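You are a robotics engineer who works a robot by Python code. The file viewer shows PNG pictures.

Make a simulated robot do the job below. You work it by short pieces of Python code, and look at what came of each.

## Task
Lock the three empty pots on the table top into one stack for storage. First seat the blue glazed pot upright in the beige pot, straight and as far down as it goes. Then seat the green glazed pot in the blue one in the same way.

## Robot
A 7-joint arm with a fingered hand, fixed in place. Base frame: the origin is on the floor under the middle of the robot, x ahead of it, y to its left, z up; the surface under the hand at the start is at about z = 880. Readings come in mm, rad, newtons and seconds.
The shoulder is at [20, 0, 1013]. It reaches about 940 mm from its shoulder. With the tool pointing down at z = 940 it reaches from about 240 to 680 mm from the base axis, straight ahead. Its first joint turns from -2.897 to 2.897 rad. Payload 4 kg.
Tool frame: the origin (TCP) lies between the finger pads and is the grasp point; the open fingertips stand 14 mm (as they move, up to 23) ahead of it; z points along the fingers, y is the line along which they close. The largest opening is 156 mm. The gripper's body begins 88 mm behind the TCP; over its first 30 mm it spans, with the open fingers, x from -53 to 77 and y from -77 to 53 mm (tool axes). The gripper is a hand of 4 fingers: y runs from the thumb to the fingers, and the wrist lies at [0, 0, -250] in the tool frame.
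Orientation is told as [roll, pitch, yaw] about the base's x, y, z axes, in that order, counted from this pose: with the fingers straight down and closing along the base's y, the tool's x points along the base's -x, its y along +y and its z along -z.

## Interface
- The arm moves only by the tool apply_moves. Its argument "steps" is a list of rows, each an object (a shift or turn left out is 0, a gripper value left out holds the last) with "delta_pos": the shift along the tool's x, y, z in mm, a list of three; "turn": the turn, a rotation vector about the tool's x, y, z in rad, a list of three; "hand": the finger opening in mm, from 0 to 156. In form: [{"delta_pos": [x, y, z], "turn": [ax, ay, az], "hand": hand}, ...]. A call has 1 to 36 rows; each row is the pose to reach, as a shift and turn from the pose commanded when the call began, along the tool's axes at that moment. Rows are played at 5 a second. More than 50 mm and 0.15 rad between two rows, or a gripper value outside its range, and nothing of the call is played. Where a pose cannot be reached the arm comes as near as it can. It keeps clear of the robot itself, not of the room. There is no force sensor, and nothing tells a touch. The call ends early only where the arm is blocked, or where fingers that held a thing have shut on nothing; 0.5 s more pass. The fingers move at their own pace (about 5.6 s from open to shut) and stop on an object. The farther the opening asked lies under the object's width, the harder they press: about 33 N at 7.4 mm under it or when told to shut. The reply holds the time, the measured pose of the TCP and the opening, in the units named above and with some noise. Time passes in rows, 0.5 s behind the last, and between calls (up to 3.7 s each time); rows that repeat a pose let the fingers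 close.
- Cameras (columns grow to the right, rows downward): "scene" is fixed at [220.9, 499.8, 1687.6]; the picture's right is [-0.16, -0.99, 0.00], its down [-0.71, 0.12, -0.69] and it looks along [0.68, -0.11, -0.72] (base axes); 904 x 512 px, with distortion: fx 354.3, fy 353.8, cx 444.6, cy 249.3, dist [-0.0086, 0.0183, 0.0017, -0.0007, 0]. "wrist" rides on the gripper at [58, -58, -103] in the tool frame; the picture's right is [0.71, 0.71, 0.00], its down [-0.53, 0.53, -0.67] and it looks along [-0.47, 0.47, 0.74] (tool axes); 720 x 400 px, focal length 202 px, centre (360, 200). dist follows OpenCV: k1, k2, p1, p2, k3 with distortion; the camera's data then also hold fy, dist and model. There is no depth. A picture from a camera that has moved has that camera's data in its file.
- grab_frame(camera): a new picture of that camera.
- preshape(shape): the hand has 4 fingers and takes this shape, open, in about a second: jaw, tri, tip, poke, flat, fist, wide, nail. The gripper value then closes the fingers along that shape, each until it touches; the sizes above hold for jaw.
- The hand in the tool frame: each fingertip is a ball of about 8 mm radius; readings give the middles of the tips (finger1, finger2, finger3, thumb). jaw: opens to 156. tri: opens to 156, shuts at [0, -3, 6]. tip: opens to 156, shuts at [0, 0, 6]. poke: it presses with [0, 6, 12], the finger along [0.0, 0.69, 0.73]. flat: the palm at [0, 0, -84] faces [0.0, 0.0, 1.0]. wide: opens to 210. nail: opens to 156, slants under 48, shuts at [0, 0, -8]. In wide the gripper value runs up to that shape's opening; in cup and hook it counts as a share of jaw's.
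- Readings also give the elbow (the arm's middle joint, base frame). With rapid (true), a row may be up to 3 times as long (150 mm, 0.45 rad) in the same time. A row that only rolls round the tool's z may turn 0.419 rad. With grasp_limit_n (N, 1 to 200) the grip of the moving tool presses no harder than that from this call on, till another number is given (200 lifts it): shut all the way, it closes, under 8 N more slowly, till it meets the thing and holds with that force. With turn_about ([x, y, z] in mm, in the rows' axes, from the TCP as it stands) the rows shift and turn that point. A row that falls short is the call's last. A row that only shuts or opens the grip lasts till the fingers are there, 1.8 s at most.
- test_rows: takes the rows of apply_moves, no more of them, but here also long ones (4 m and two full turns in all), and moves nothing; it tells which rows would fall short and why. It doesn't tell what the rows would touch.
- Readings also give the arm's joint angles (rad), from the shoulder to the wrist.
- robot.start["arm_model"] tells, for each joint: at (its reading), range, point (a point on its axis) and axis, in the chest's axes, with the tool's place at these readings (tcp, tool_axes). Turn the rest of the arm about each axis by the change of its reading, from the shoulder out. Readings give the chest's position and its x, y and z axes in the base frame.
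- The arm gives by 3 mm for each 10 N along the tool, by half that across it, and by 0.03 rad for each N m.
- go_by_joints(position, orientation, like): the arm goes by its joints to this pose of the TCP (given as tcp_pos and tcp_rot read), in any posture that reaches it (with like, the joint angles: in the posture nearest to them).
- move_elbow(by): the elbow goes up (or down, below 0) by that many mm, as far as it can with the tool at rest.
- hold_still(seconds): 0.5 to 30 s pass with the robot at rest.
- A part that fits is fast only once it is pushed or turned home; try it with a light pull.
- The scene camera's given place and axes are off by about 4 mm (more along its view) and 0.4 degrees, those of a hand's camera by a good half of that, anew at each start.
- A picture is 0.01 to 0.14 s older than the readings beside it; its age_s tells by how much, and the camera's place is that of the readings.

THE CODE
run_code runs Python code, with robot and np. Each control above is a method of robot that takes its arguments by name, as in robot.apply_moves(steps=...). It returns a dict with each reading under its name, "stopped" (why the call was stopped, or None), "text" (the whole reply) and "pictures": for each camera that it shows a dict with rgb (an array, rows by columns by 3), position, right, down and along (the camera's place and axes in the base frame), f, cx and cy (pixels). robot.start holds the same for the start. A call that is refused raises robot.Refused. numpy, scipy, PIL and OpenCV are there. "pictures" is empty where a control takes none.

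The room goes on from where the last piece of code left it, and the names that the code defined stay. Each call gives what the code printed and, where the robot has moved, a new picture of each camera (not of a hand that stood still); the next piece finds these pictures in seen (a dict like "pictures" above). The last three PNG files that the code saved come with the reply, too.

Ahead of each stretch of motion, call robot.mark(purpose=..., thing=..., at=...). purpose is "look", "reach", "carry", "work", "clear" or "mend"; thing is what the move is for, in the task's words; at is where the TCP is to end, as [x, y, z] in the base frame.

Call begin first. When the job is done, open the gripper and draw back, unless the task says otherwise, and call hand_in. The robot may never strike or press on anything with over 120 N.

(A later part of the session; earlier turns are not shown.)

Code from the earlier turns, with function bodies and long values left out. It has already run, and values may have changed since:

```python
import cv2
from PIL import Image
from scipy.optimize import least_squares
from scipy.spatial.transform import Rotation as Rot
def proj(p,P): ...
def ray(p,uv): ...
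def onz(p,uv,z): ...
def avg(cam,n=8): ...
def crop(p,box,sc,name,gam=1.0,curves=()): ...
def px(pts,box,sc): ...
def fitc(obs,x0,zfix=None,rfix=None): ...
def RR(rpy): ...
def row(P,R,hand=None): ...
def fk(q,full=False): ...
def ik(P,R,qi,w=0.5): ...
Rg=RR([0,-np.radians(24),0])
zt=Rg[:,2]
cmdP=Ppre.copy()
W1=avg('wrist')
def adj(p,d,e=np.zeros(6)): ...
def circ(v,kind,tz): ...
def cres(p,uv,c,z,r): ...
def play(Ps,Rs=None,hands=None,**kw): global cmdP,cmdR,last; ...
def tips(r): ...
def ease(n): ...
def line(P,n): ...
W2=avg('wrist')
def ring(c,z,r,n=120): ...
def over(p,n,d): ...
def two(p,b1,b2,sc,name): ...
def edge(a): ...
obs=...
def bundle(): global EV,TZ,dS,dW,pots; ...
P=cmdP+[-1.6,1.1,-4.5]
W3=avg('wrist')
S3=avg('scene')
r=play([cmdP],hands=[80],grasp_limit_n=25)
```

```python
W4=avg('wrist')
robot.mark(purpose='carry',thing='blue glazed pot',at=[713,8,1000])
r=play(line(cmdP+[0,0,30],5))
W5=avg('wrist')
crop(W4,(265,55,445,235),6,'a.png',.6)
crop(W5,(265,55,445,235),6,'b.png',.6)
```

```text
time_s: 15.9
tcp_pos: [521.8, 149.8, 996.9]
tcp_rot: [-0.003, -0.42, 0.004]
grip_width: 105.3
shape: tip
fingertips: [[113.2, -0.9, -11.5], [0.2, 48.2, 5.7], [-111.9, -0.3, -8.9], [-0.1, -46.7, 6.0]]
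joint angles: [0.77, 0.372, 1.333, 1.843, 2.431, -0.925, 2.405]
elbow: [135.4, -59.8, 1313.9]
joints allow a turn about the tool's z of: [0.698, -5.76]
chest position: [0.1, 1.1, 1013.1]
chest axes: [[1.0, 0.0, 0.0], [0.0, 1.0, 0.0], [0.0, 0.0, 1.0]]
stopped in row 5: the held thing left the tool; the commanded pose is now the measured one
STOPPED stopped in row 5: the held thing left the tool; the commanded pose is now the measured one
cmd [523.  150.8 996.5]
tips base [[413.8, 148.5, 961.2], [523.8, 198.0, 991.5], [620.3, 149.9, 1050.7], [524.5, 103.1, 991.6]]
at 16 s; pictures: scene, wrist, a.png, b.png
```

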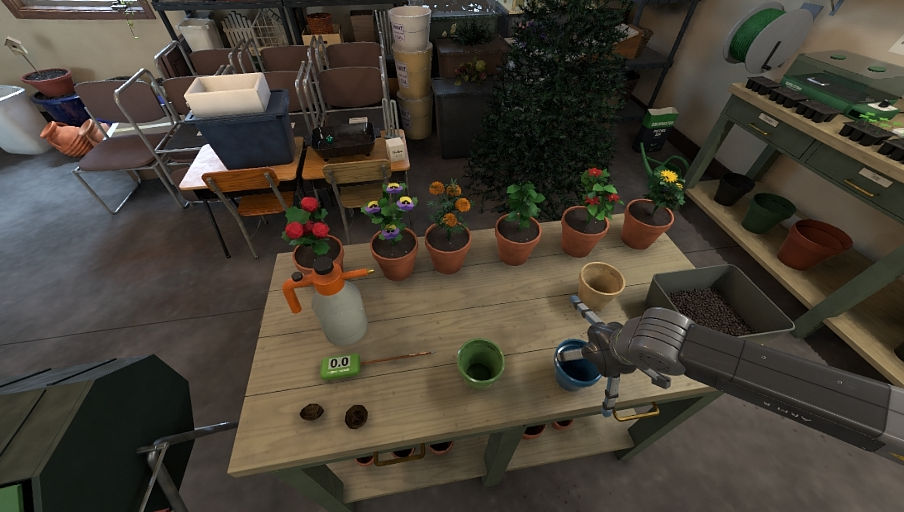

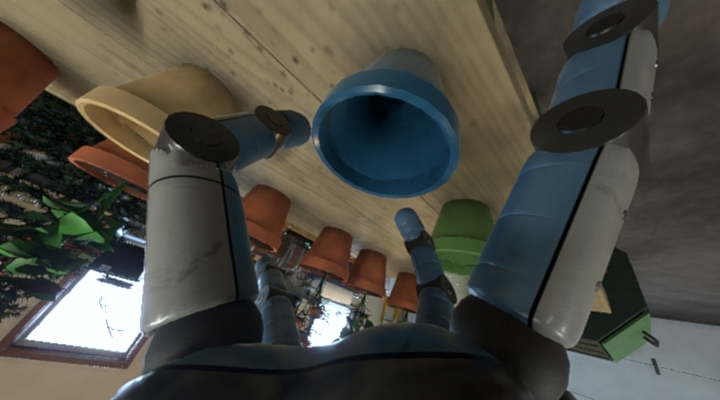

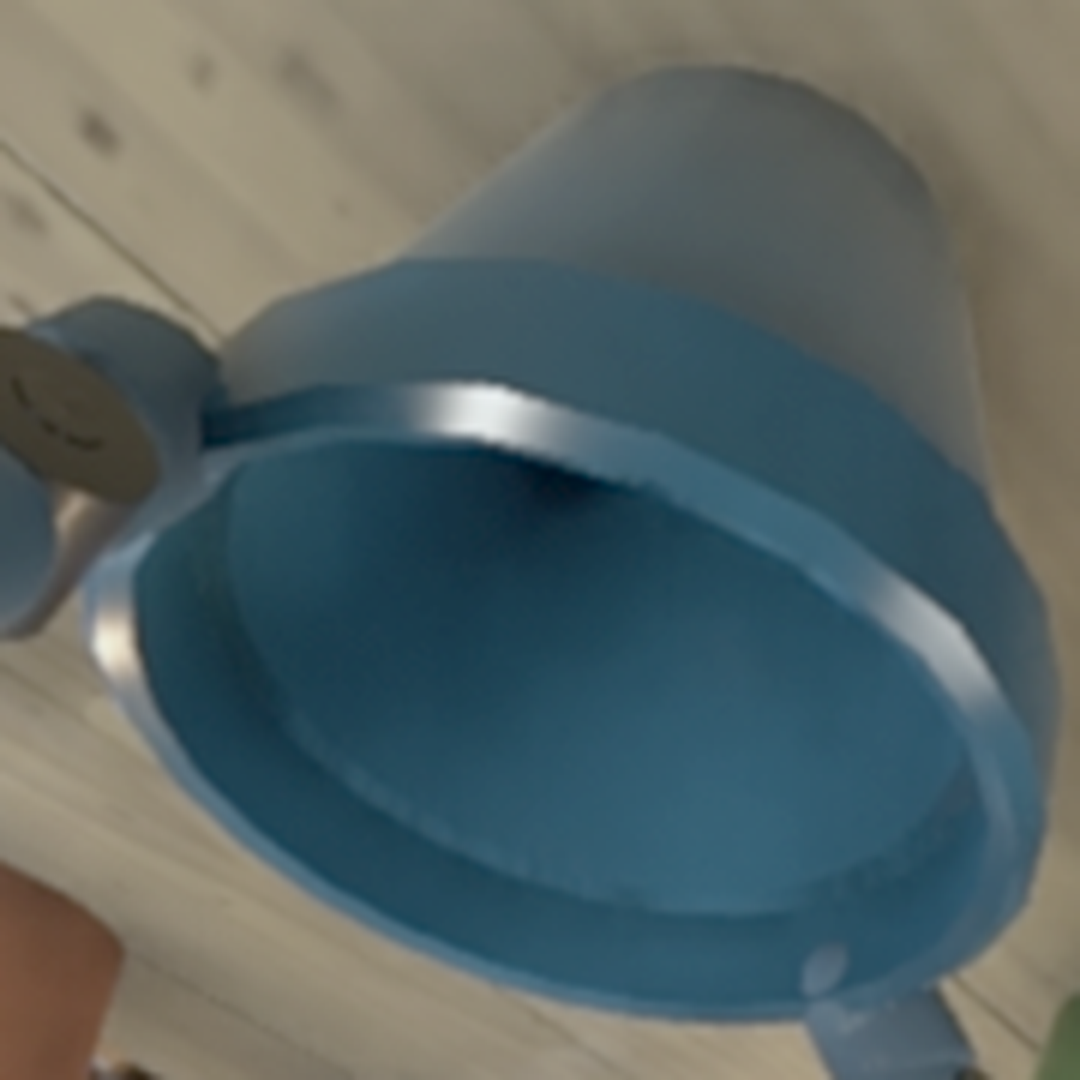

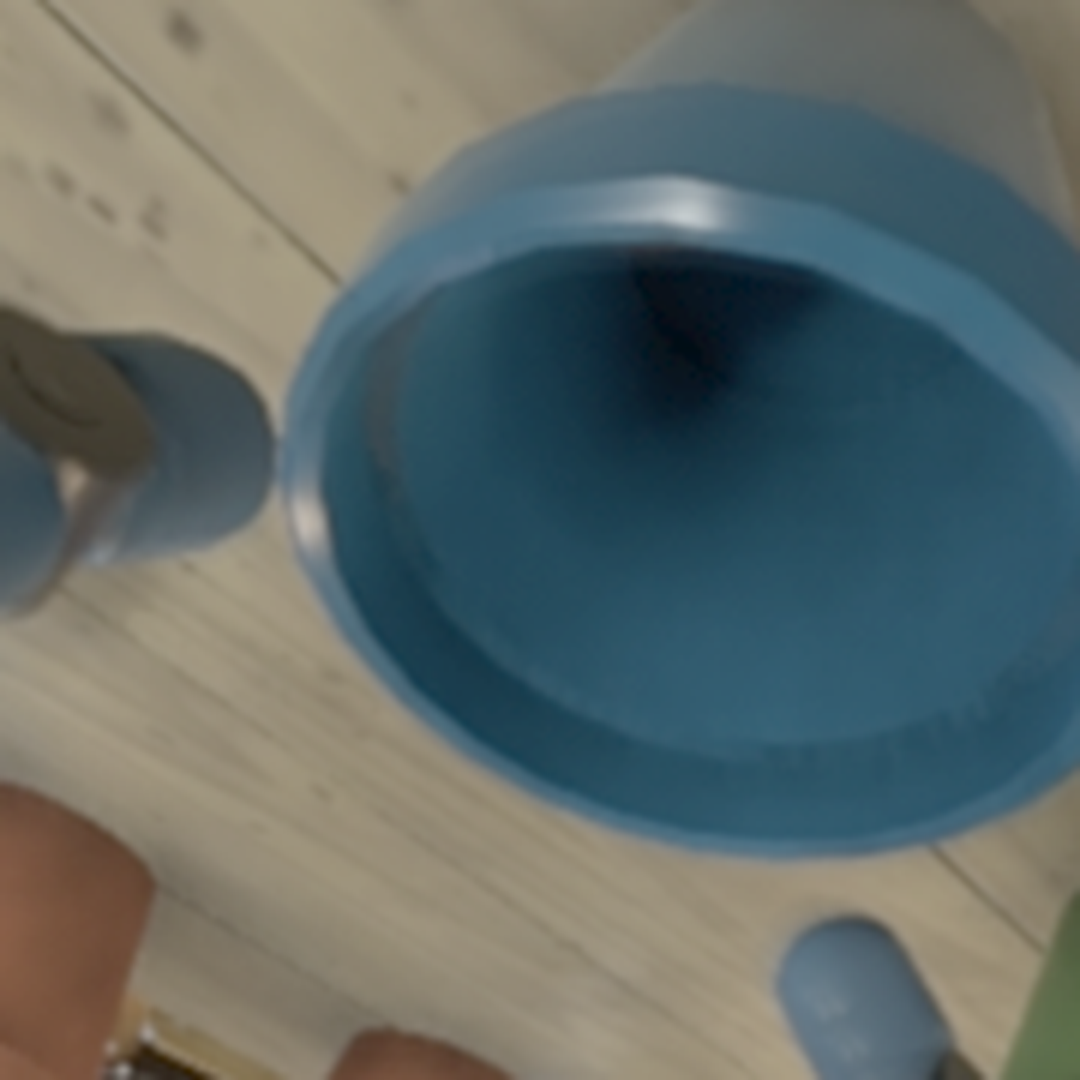

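```python
cmdP=np.array(r['tcp_pos']); cmdR=RR(r['tcp_rot'])
S5=avg('scene')
crop(W5,(295,35,475,215),6,'a.png',.6)
crop(S5,(535,320,625,400),12,'b.png',.6,over(S5,'bl',dS))
crop(W5,(65,50,245,175),6,'c.png',.7,over(W5,'be',dW))
# wall profile from silhouettes: closest approach to a cone
def cone_fit(items):
    def res(x):
        o=[]
        for p,uv,c in items:
            zs=np.linspace(860,1000,281)
            for u in uv:
                d=ray(p,u)[0]; Q=p['position']+d*((zs-p['position'][2])/d[2])[:,None]
                o.append((np.linalg.norm(Q[:,:2]-c,axis=1)-(x[0]+x[1]*(zs-TZ))).min())
        return o
    s=least_squares(res,[33,.18]); return s.x,np.round(s.fun,1)
print(cone_fit([(adj(W1,dW),px([(300,225),(255,335),(205,455),(712,230),(750,375),(788,520)],(400,170),10),pots['gr'][:2])]))
print(cone_fit([(adj(W2,dW),px([(560,97),(480,165),(400,232),(905,230),(925,330),(942,440)],(275,55),6),pots['bl'][:2])]))
```

```text
(array([33.078,  0.195]), array([-0.3, -0.3, -0.2,  0.3,  0.2,  0.2]))
(array([32.063,  0.206]), array([-0.4, -0.4, -0.4,  0.3,  0.6,  0.3]))
at 16 s; pictures: a.png, b.png, c.png
```

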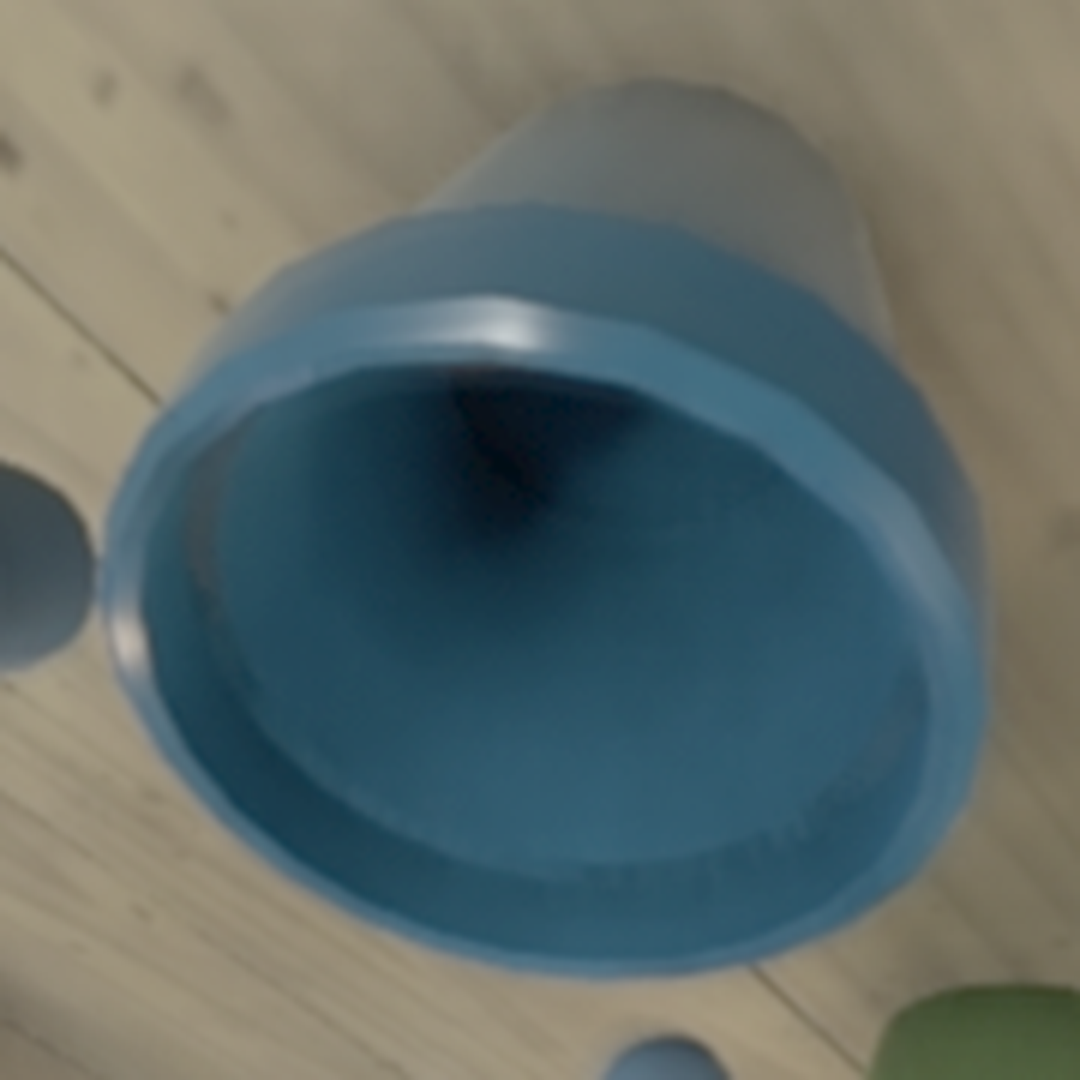

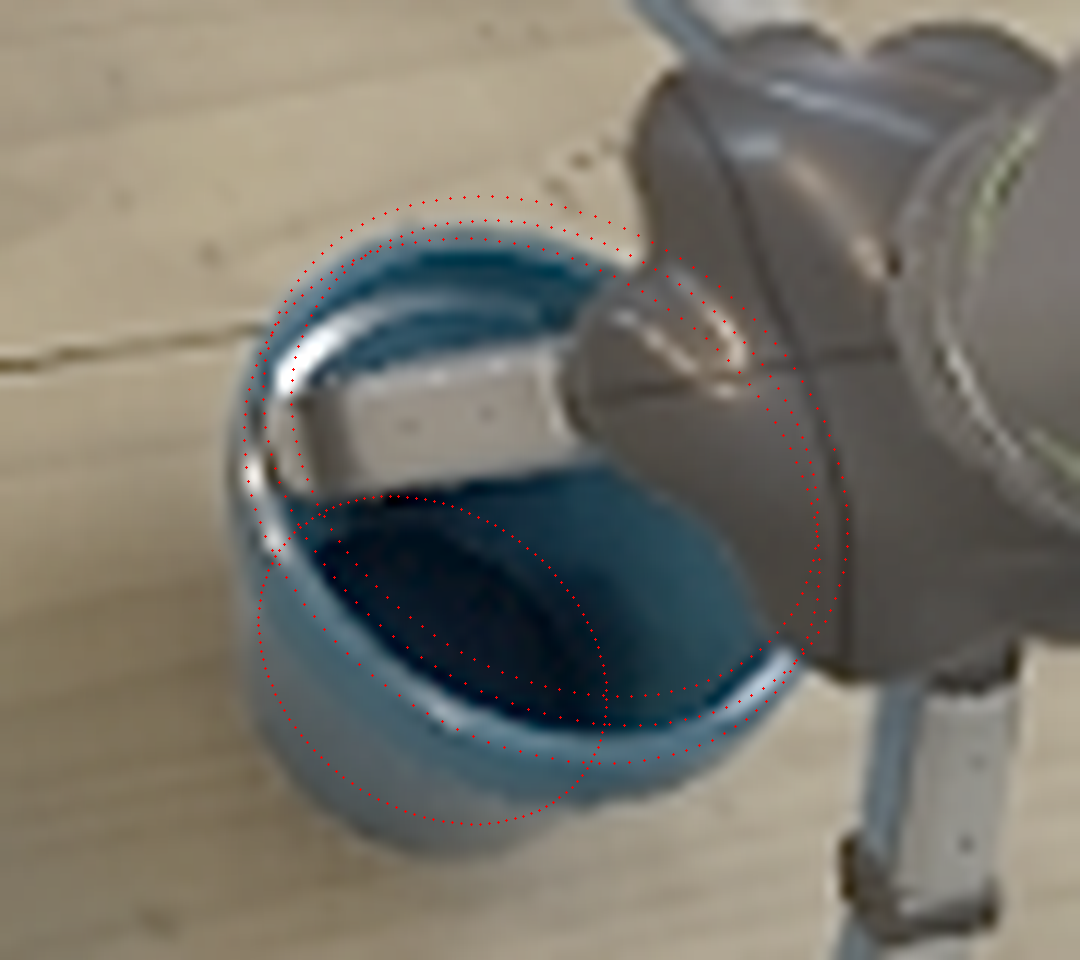

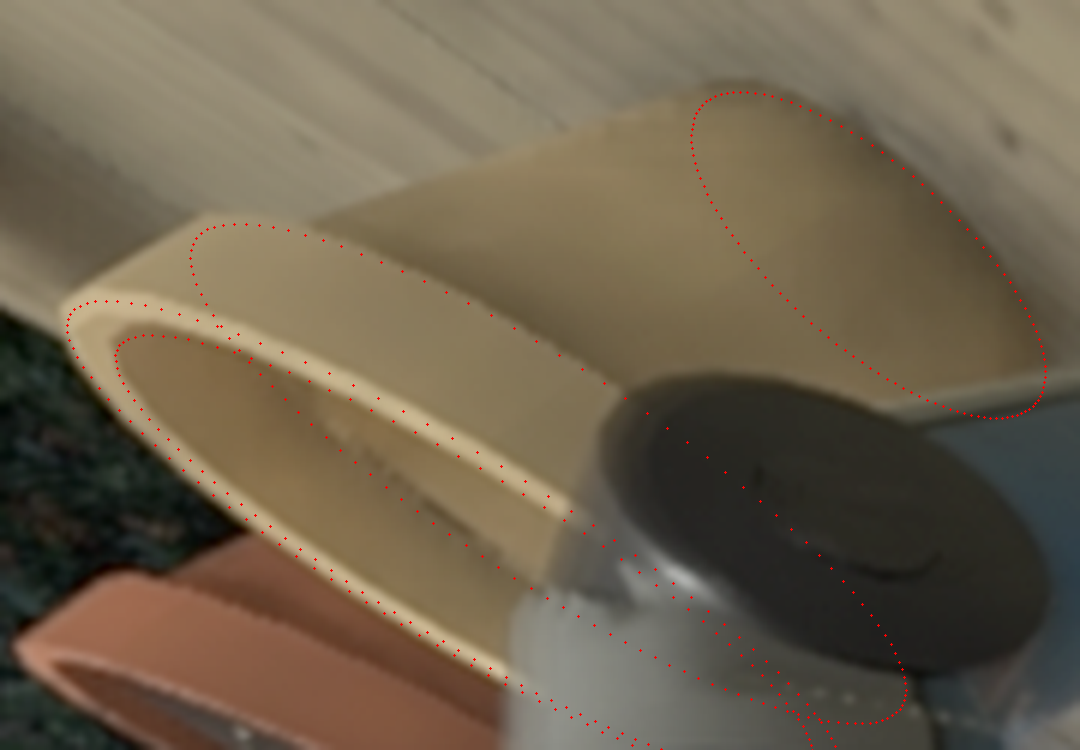

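```python
g=robot.grab_frame(camera='wrist'); print({k:v for k,v in g.items() if k!='pictures'})
W5b=avg('wrist'); print(W5['position'],W5b['position'])
def pose_fit(p,dims,ob,x0,tilt=True,verbose=True):
    # dims: r,w,ch,rb,H ; x: top centre xyz, tilt about x,y
    r_,w,ch,rb,H=dims
    def res(x):
        R=Rot.from_rotvec([x[3],x[4],0]).as_matrix()
        q=dict(p); q['position']=R.T@(p['position']-x[:3])
        for k in('right','down','along'): q[k]=R.T@p[k]
        o=[cres(q,uv,np.zeros(2),*{'out':(0,r_),'in':(0,r_-w),'mid':(0,r_-w/2),'col':(-ch,r_),'base':(-H,rb)}[k]) for k,uv in ob]
        if not tilt: o.append(x[3:]*1e4)
        return np.concatenate(o)
    s=least_squares(res,np.r_[x0,0,0],x_scale=[1,1,1,.01,.01])
    if verbose: print(s.x[:3].round(1),'tilt deg',np.degrees(s.x[3:]).round(1),'rms',s.fun.std().round(2))
    return s.x
DB=(51.3,5.1,15.9,33.2,87)
b=(295,35)
ob5=[('out',px([(490,294),(360,305),(240,350),(150,425),(106,540),(112,660),(190,805),(300,897),(450,960),(630,980),(790,950),(910,875),(970,780),(968,640),(910,500),(790,398),(650,325)],b,6)),
('in',px([(480,360),(360,372),(260,408),(180,470),(143,560),(150,670),(215,795),(320,885),(460,943),(630,960),(780,925),(885,850),(928,750),(915,630),(860,530),(760,450),(630,385)],b,6)),
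('col',px([(280,272),(410,215),(550,202),(690,235),(830,310),(925,405),(980,510)],b,6)),
('base',px([(570,103),(660,79),(740,90),(810,145),(855,205)],b,6))]
x5=pose_fit(adj(W5,dW),DB,ob5,[520,155,966])
b=(265,55)
ob4=[('out',px([(490,380),(340,384),(85,590),(100,690),(160,785),(290,905),(480,988),(700,1022),(960,968),(1025,880),(1028,750),(965,630),(830,520),(660,433)],b,6)),
('in',px([(480,440),(350,437),(240,460),(160,520),(135,600),(165,735),(290,880),(480,970),(700,1003),(960,900),(985,790),(930,670),(820,570),(670,492)],b,6)),
('col',px([(280,300),(410,258),(550,261),(700,300),(850,378),(980,482),(1050,610)],b,6)),
('base',px([(620,83),(700,65),(790,82),(870,130),(925,190)],b,6))]
x4=pose_fit(adj(W4,dW),DB,ob4,[520,155,966])
x2=pose_fit(adj(W2,dW),DB,[(k,uv) for v,n,k,uv in obs if v=='W2' and n=='bl'],[520,155,966])
x1=pose_fit(adj(W1,dW),DB,[(k,uv) for v,n,k,uv in obs if v=='W1' and n=='bl'],[520,155,966])
print(W2['position'],W3['position'],W4['position'])
crop(W4,(380,190,470,320),8,'a.png',.5)
crop(W5b,(380,190,470,320),8,'b.png',.5)
crop(W5b,(0,0,720,400),2,'c.png',.6)
```

```text
{'stopped': None, 'text': 'taken', 'taken': ''}
[ 426.65   92.4  1065.6 ] [ 426.6   92.4 1065.6]
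[516.5 155.3 966.1] tilt deg [0.1 0. ] rms 0.57
[524.4 149.5 967.1] tilt deg [-0.3 -0.8] rms 0.82
[526.1 150.8 966.8] tilt deg [-0.3 -0.5] rms 0.64
[526.1 150.6 965.4] tilt deg [-0.1  0. ] rms 0.35
[ 431.    92.2 1040.9] [ 428.4   93.4 1037. ] [ 428.4   93.3 1036.9]
at 16 s; pictures: a.png, b.png, c.png
```

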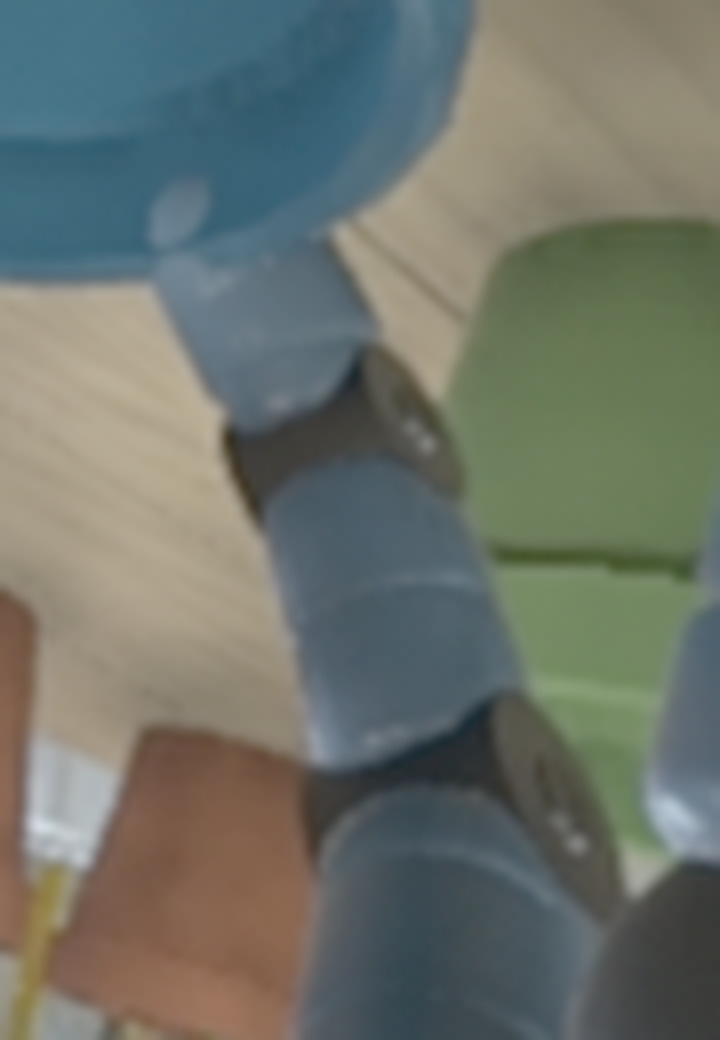

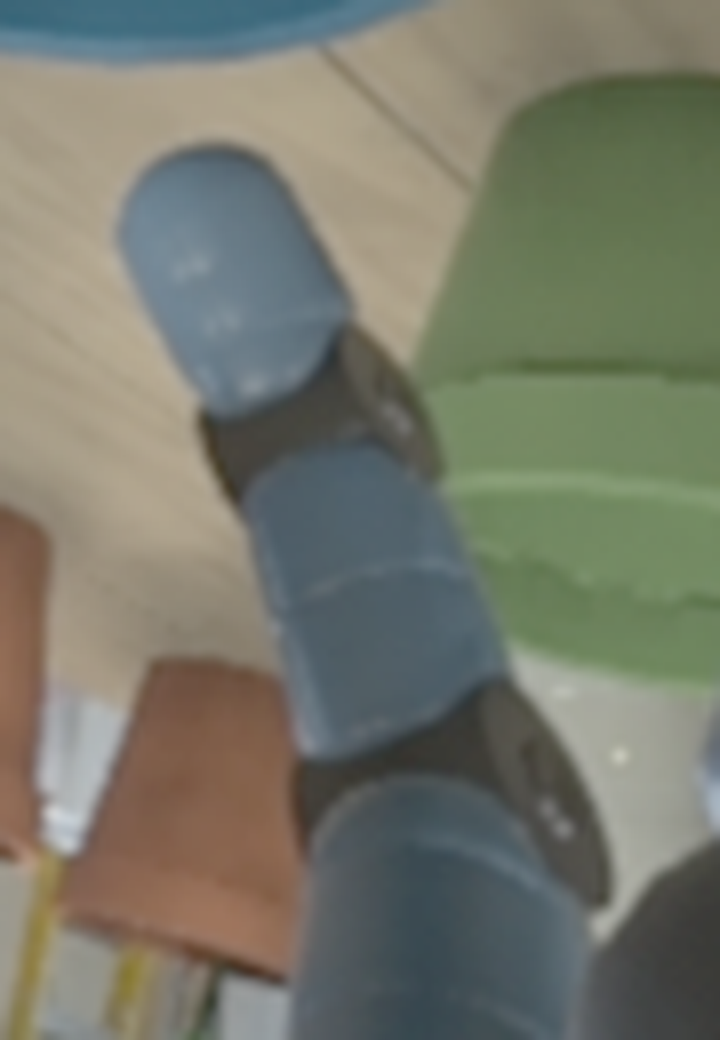

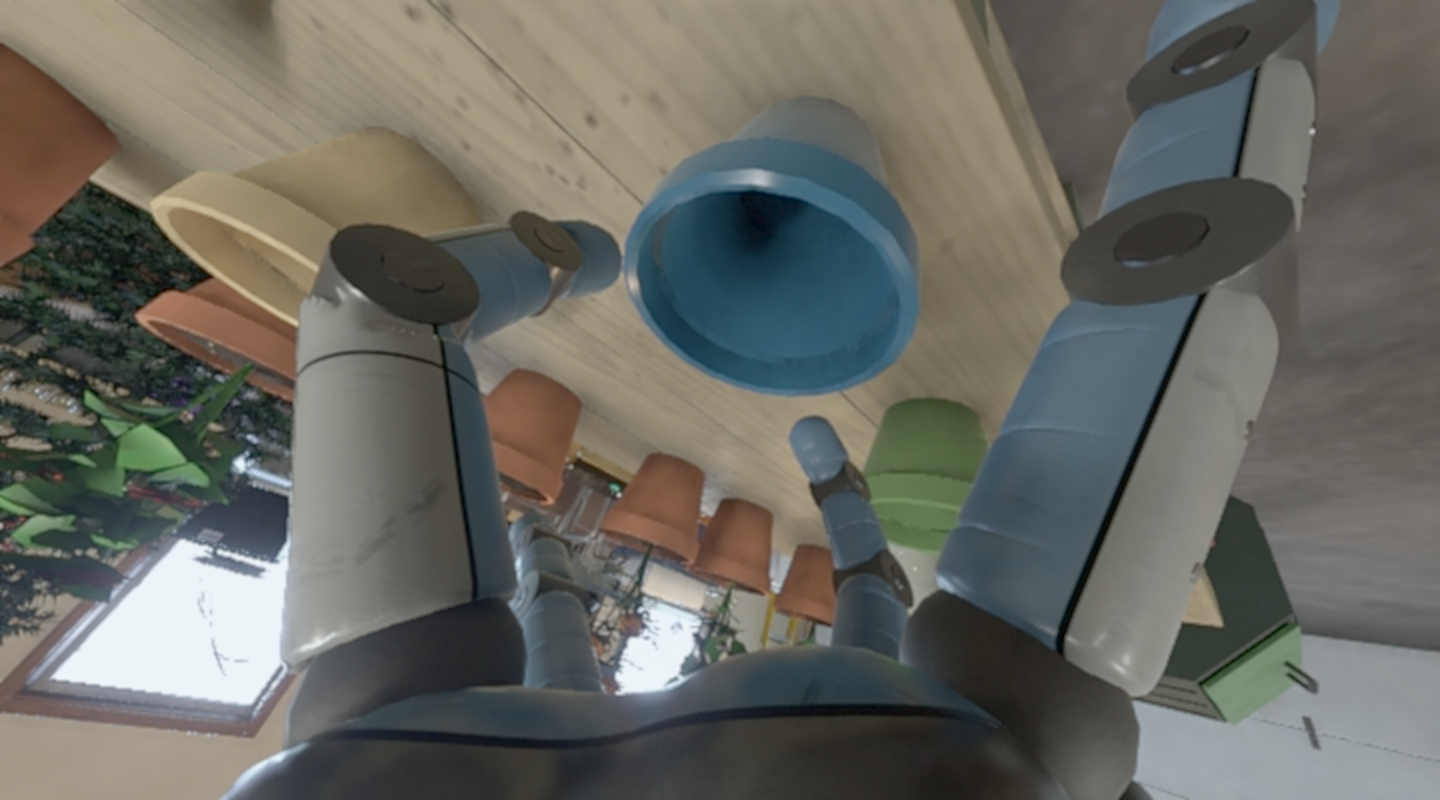

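```python
def cropc(p,box,sc,name,curves=()):
    a=p['rgb'][box[1]:box[3],box[0]:box[2]]
    a=cv2.resize(a,None,fx=sc,fy=sc,interpolation=cv2.INTER_CUBIC).astype(float).mean(2)
    a=np.clip((a-10)/50,0,1)*255
    Image.fromarray(a.astype(np.uint8)).save(name)
cropc(W5b,(295,35,475,215),6,'a.png')
cropc(W2,(275,55,455,235),6,'b.png')
def ledge(p,uv,c):
    s=least_squares(lambda x:cres(p,uv,c[:2],x[0],x[1]),[950,42]); print('below top',(c[2]-s.x[0]).round(1),'r',s.x[1].round(1),s.fun.std().round(2))
ledge(adj(W5,dW),px([(232,480),(225,570),(250,660),(320,765),(420,835),(540,865),(660,862),(770,825)],(295,35),6),x5)
ledge(adj(W2,dW),px([(205,500),(210,590),(260,700),(360,795),(480,855),(620,880),(750,870)],(275,55),6),x2)
ledge(adj(W1,dW),px([(245,470),(240,580),(275,700),(370,820),(500,895),(640,930),(760,912)],(295,45),8),x1)
```

```text
below top 13.5 r 40.8 0.68
below top 13.8 r 41.8 0.59
below top 11.2 r 41.2 1.13
at 16 s; pictures: a.png, b.png
```

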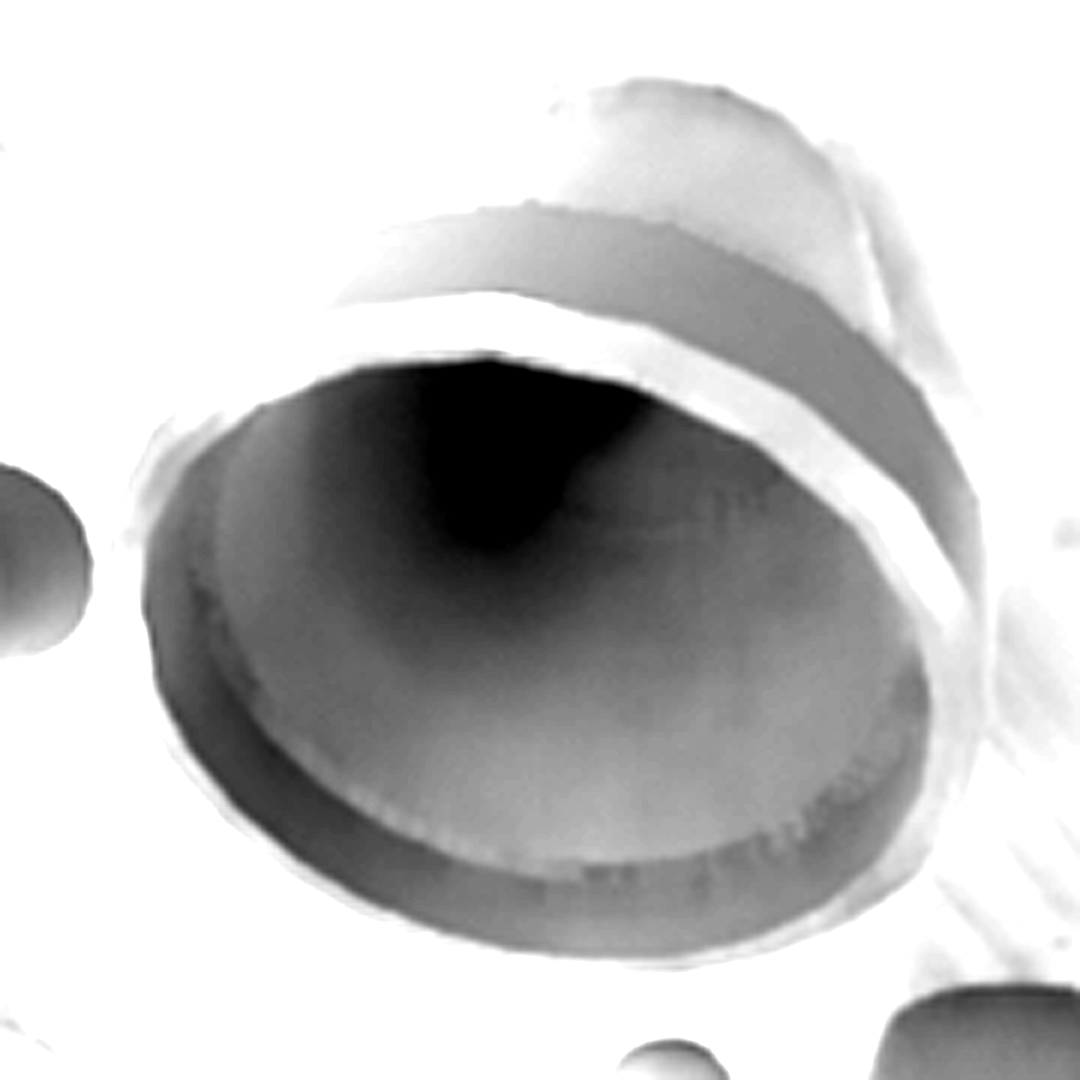

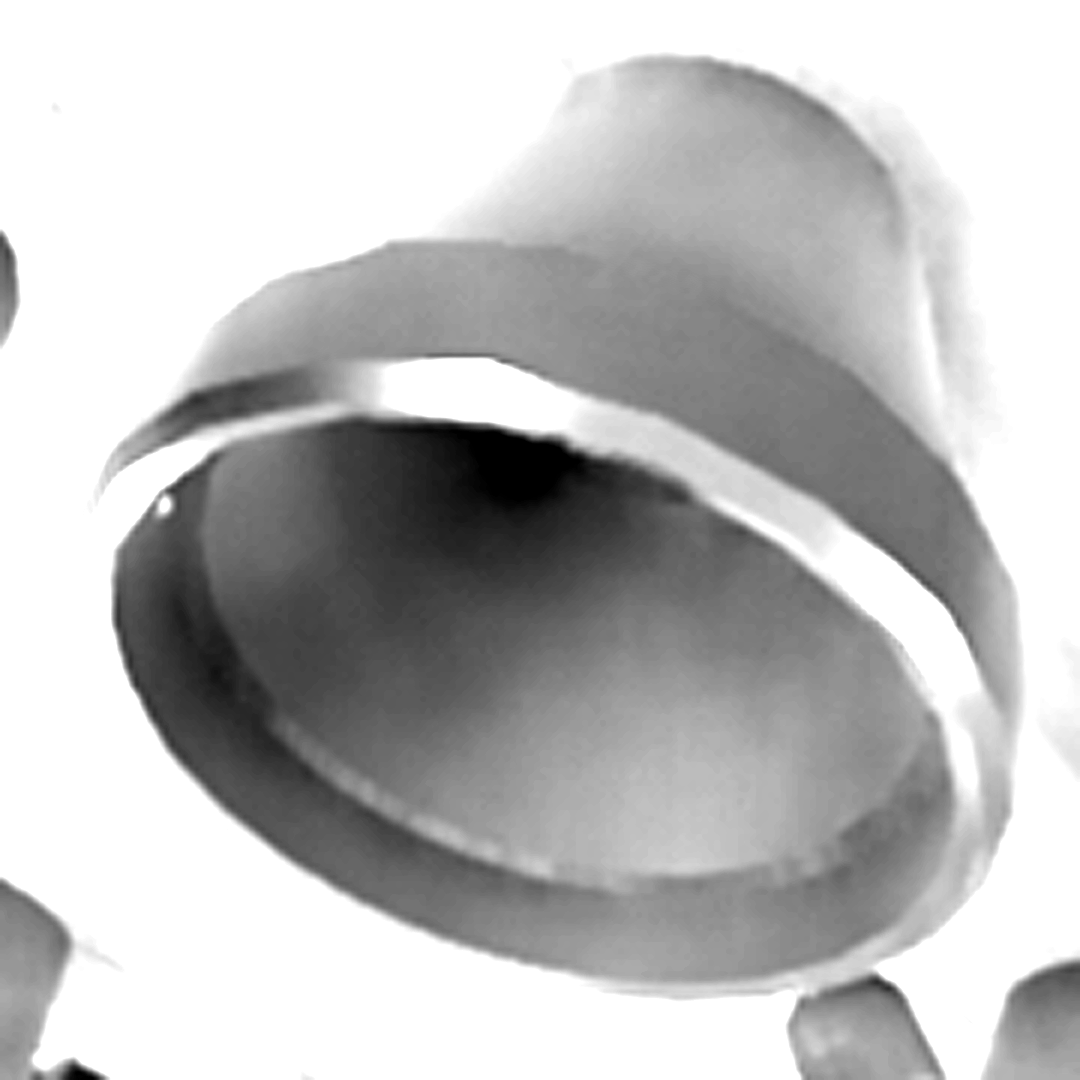

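```python
P=np.array([517.3,156,949.])-6*zt
robot.mark(purpose='mend',thing='blue glazed pot',at=P.round().tolist())
A=cmdP.copy(); Ps=[]
fx=[.1,.3,.55,.8,.95,1,1,1,1,1,1]; fz=[0,0,.01,.03,.07,.14,.28,.5,.74,.92,1]
for a,b_ in zip(fx,fz): Ps.append(A+(P-A)*[a,a,b_])
r=play(Ps,[Rg]*len(Ps),[122]*len(Ps))
W6=avg('wrist')
def overx(p,x,D):
    r_,w,ch,rb,H=D; R=Rot.from_rotvec([x[3],x[4],0]).as_matrix()
    return [proj(p,ring([0,0],z,rr)@R.T+x[:3]) for z,rr in((0,r_),(0,r_-w),(-ch,r_),(-H,rb))]
crop(W6,(235,65,475,265),5,'a.png',.6,overx(adj(W6,dW),x5,DB))
```

```text
time_s: 18.8
tcp_pos: [516.3, 158.2, 954.7]
tcp_rot: [-0.003, -0.42, 0.005]
grip_width: 119.8
shape: tip
fingertips: [[115.5, -0.2, -10.8], [-0.1, 69.3, 6.7], [-115.4, 0.4, -11.1], [0.0, -68.9, 5.4]]
joint angles: [0.686, 0.391, 1.246, 1.923, 2.356, -0.834, 2.503]
elbow: [143.9, -58.8, 1312.4]
joints allow a turn about the tool's z of: [0.698, -5.76]
chest position: [0.1, 1.1, 1013.1]
chest axes: [[1.0, 0.0, 0.0], [0.0, 1.0, 0.0], [0.0, 0.0, 1.0]]
cmd [514.9 156.  954.5]
tips base [[406.4, 157.5, 917.5], [518.9, 227.5, 948.4], [617.1, 159.1, 1011.9], [518.8, 89.3, 950.0]]
at 19 s; pictures: scene, wrist, a.png
```

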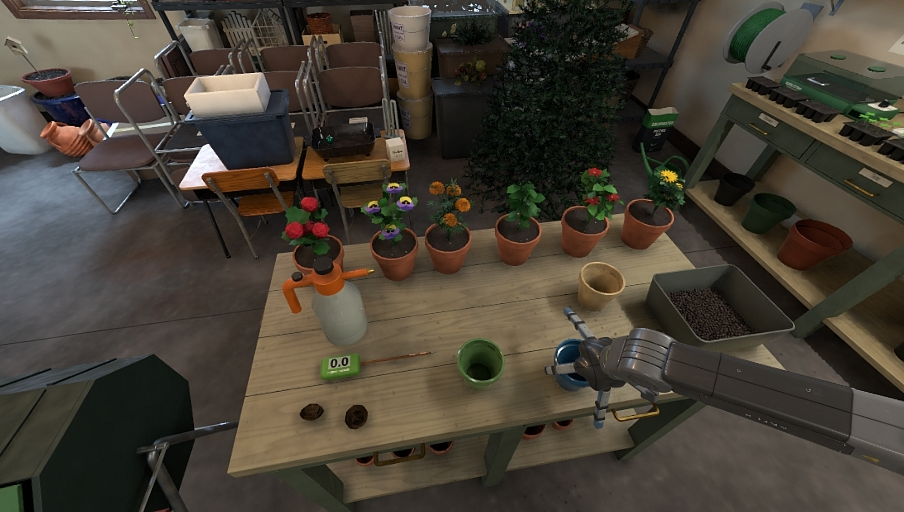

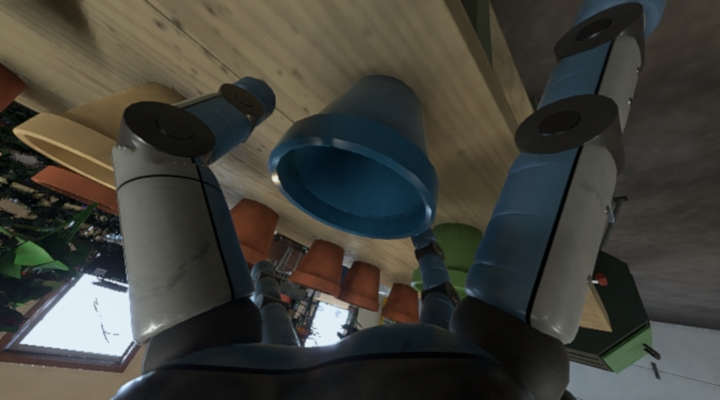

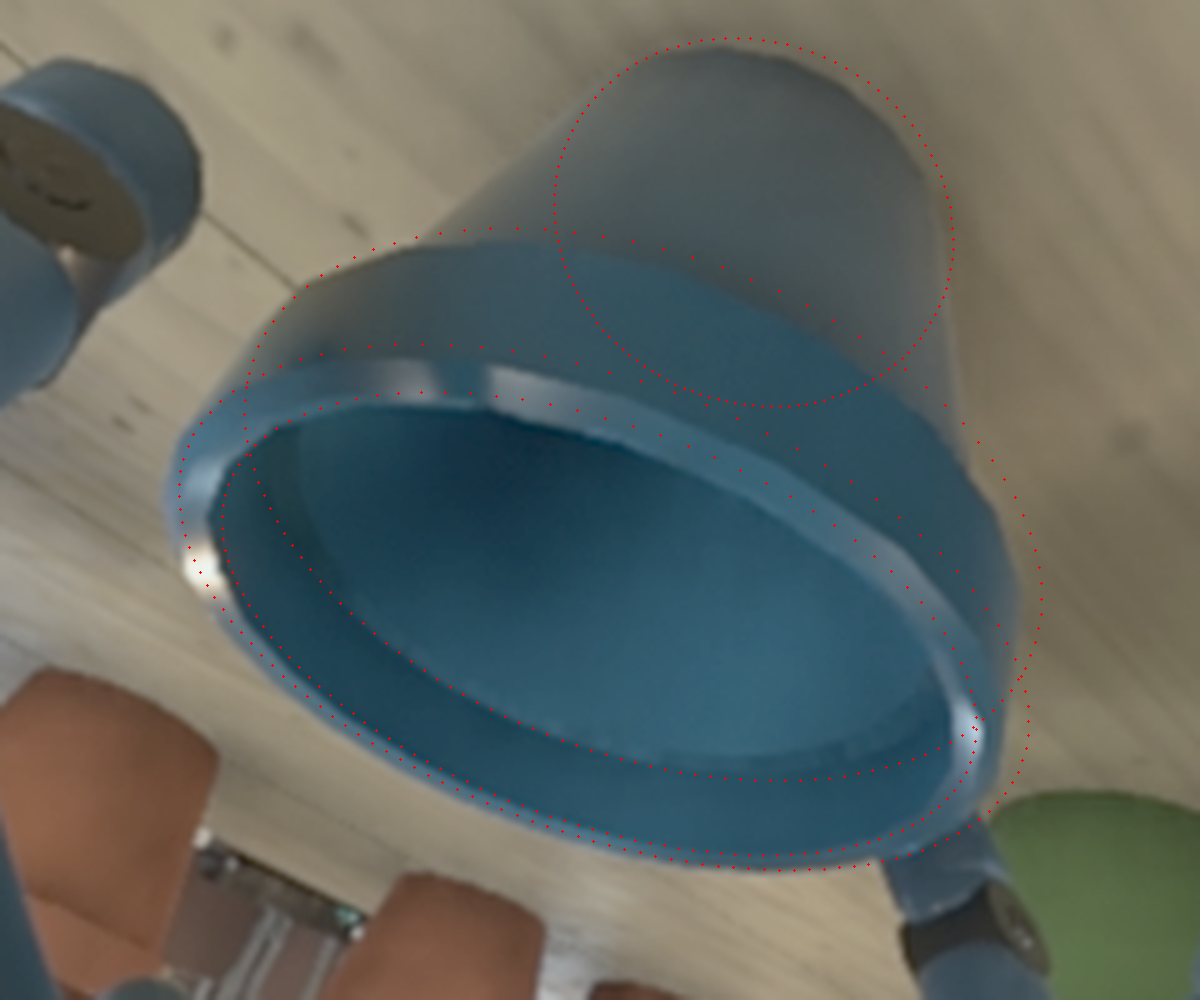

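```python
b=(235,65)
ob6=[('out',px([(490,365),(390,357),(260,375),(185,425),(164,490),(190,590),(290,705),(440,797),(620,855),(790,870),(930,843),(985,750),(965,640),(905,550),(770,462),(630,402)],b,5)),
('in',px([(480,408),(370,402),(275,427),(222,470),(208,525),(250,630),(380,745),(520,812),(680,850),(820,850),(925,812),(952,720),(900,610),(780,520),(620,445)],b,5)),
('col',px([(310,283),(420,246),(550,242),(690,280),(830,350),(930,425),(995,510)],b,5)),
('base',px([(640,65),(720,45),(800,60),(880,115),(930,185)],b,5))]
x6=pose_fit(adj(W6,dW),DB,ob6,[520,155,966])
T=tips(r); d=x6[:2]-(T[1]+T[3])[:2]/2; print(d)
P=cmdP+np.r_[np.clip(d*[1,.7],-3,3),0]
r=play([P,P,P],hands=[115,80,80],grasp_limit_n=20)
W7=avg('wrist')
crop(W7,(235,65,475,265),5,'a.png',.6)
```

```text
[518.7 154.7 966.9] tilt deg [0.2 0.1] rms 0.78
[-0.096 -3.688]
time_s: 21.5
tcp_pos: [516.4, 154.1, 952.5]
tcp_rot: [-0.002, -0.419, 0.004]
grip_width: 84.3
shape: tip
fingertips: [[91.3, 0.0, 4.6], [0.1, 51.2, 6.5], [-101.2, 0.3, -0.3], [0.4, -49.8, 5.6]]
joint angles: [0.696, 0.389, 1.248, 1.929, 2.358, -0.829, 2.498]
elbow: [146.4, -57.1, 1309.8]
joints allow a turn about the tool's z of: [0.698, -5.76]
chest position: [0.2, 1.1, 1013.1]
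chest axes: [[1.0, 0.0, -0.0001], [0.0, 1.0, 0.0], [0.0001, 0.0, 1.0]]
cmd [514.8 153.4 954.5]
tips base [[434.9, 153.8, 911.2], [518.8, 205.3, 946.4], [608.7, 154.8, 993.9], [518.5, 104.3, 947.3]]
at 22 s; pictures: scene, wrist, a.png
```

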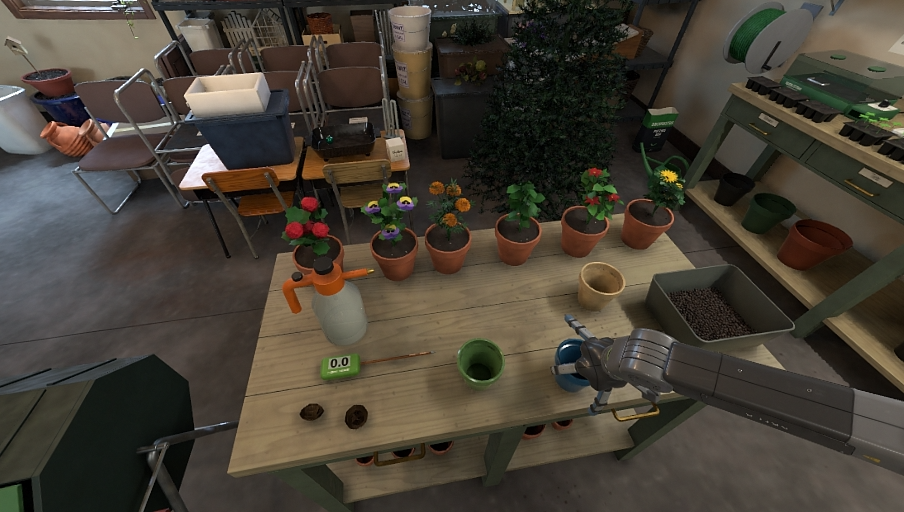

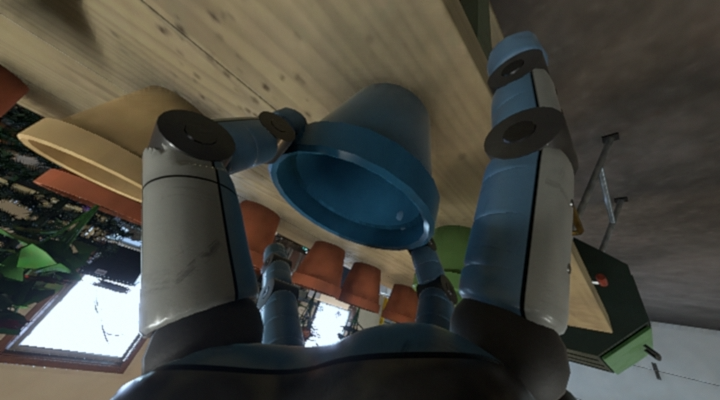

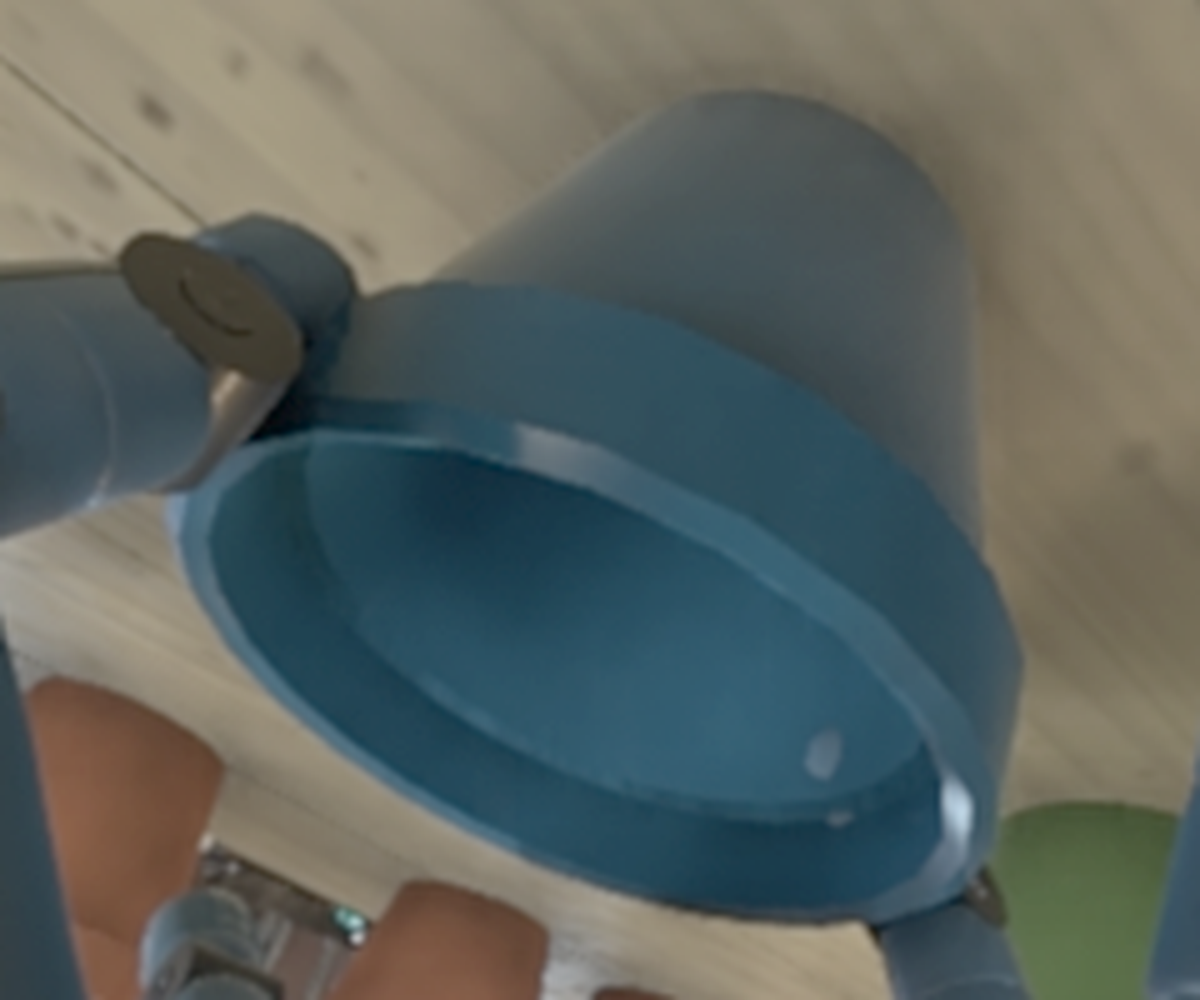

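```python
ob7=[('out',px([(520,420),(420,400),(310,400),(168,500),(185,580),(270,705),(410,810),(600,888),(790,920),(900,912),(970,865),(972,740),(890,622),(750,513),(600,447)],b,5)),
('in',px([(520,468),(420,445),(310,444),(235,475),(210,535),(245,645),(360,762),(520,848),(700,898),(850,902),(925,865),(940,790),(880,672),(750,570),(620,505)],b,5)),
('col',px([(370,295),(440,281),(550,288),(690,328),(830,408),(920,485),(985,565),(1022,655)],b,5)),
('base',px([(680,106),(750,89),(830,106),(910,160),(960,230)],b,5))]
x7=pose_fit(adj(W7,dW),DB,ob7,[520,155,966])
W7b=avg('wrist'); S7=avg('scene')
crop(W7b,(235,65,475,265),5,'a.png',.6,overx(adj(W7b,dW),x7,DB))
crop(S7,(535,320,625,400),12,'b.png',.6,overx(adj(S7,dS),x7,DB))
print(W7['position'],W7b['position'])
```

```text
[517.8 154.2 970. ] tilt deg [3.7 2.1] rms 0.67
[ 420.5   96.9 1022.9] [ 420.5   96.9 1022.9]
at 22 s; pictures: a.png, b.png
```

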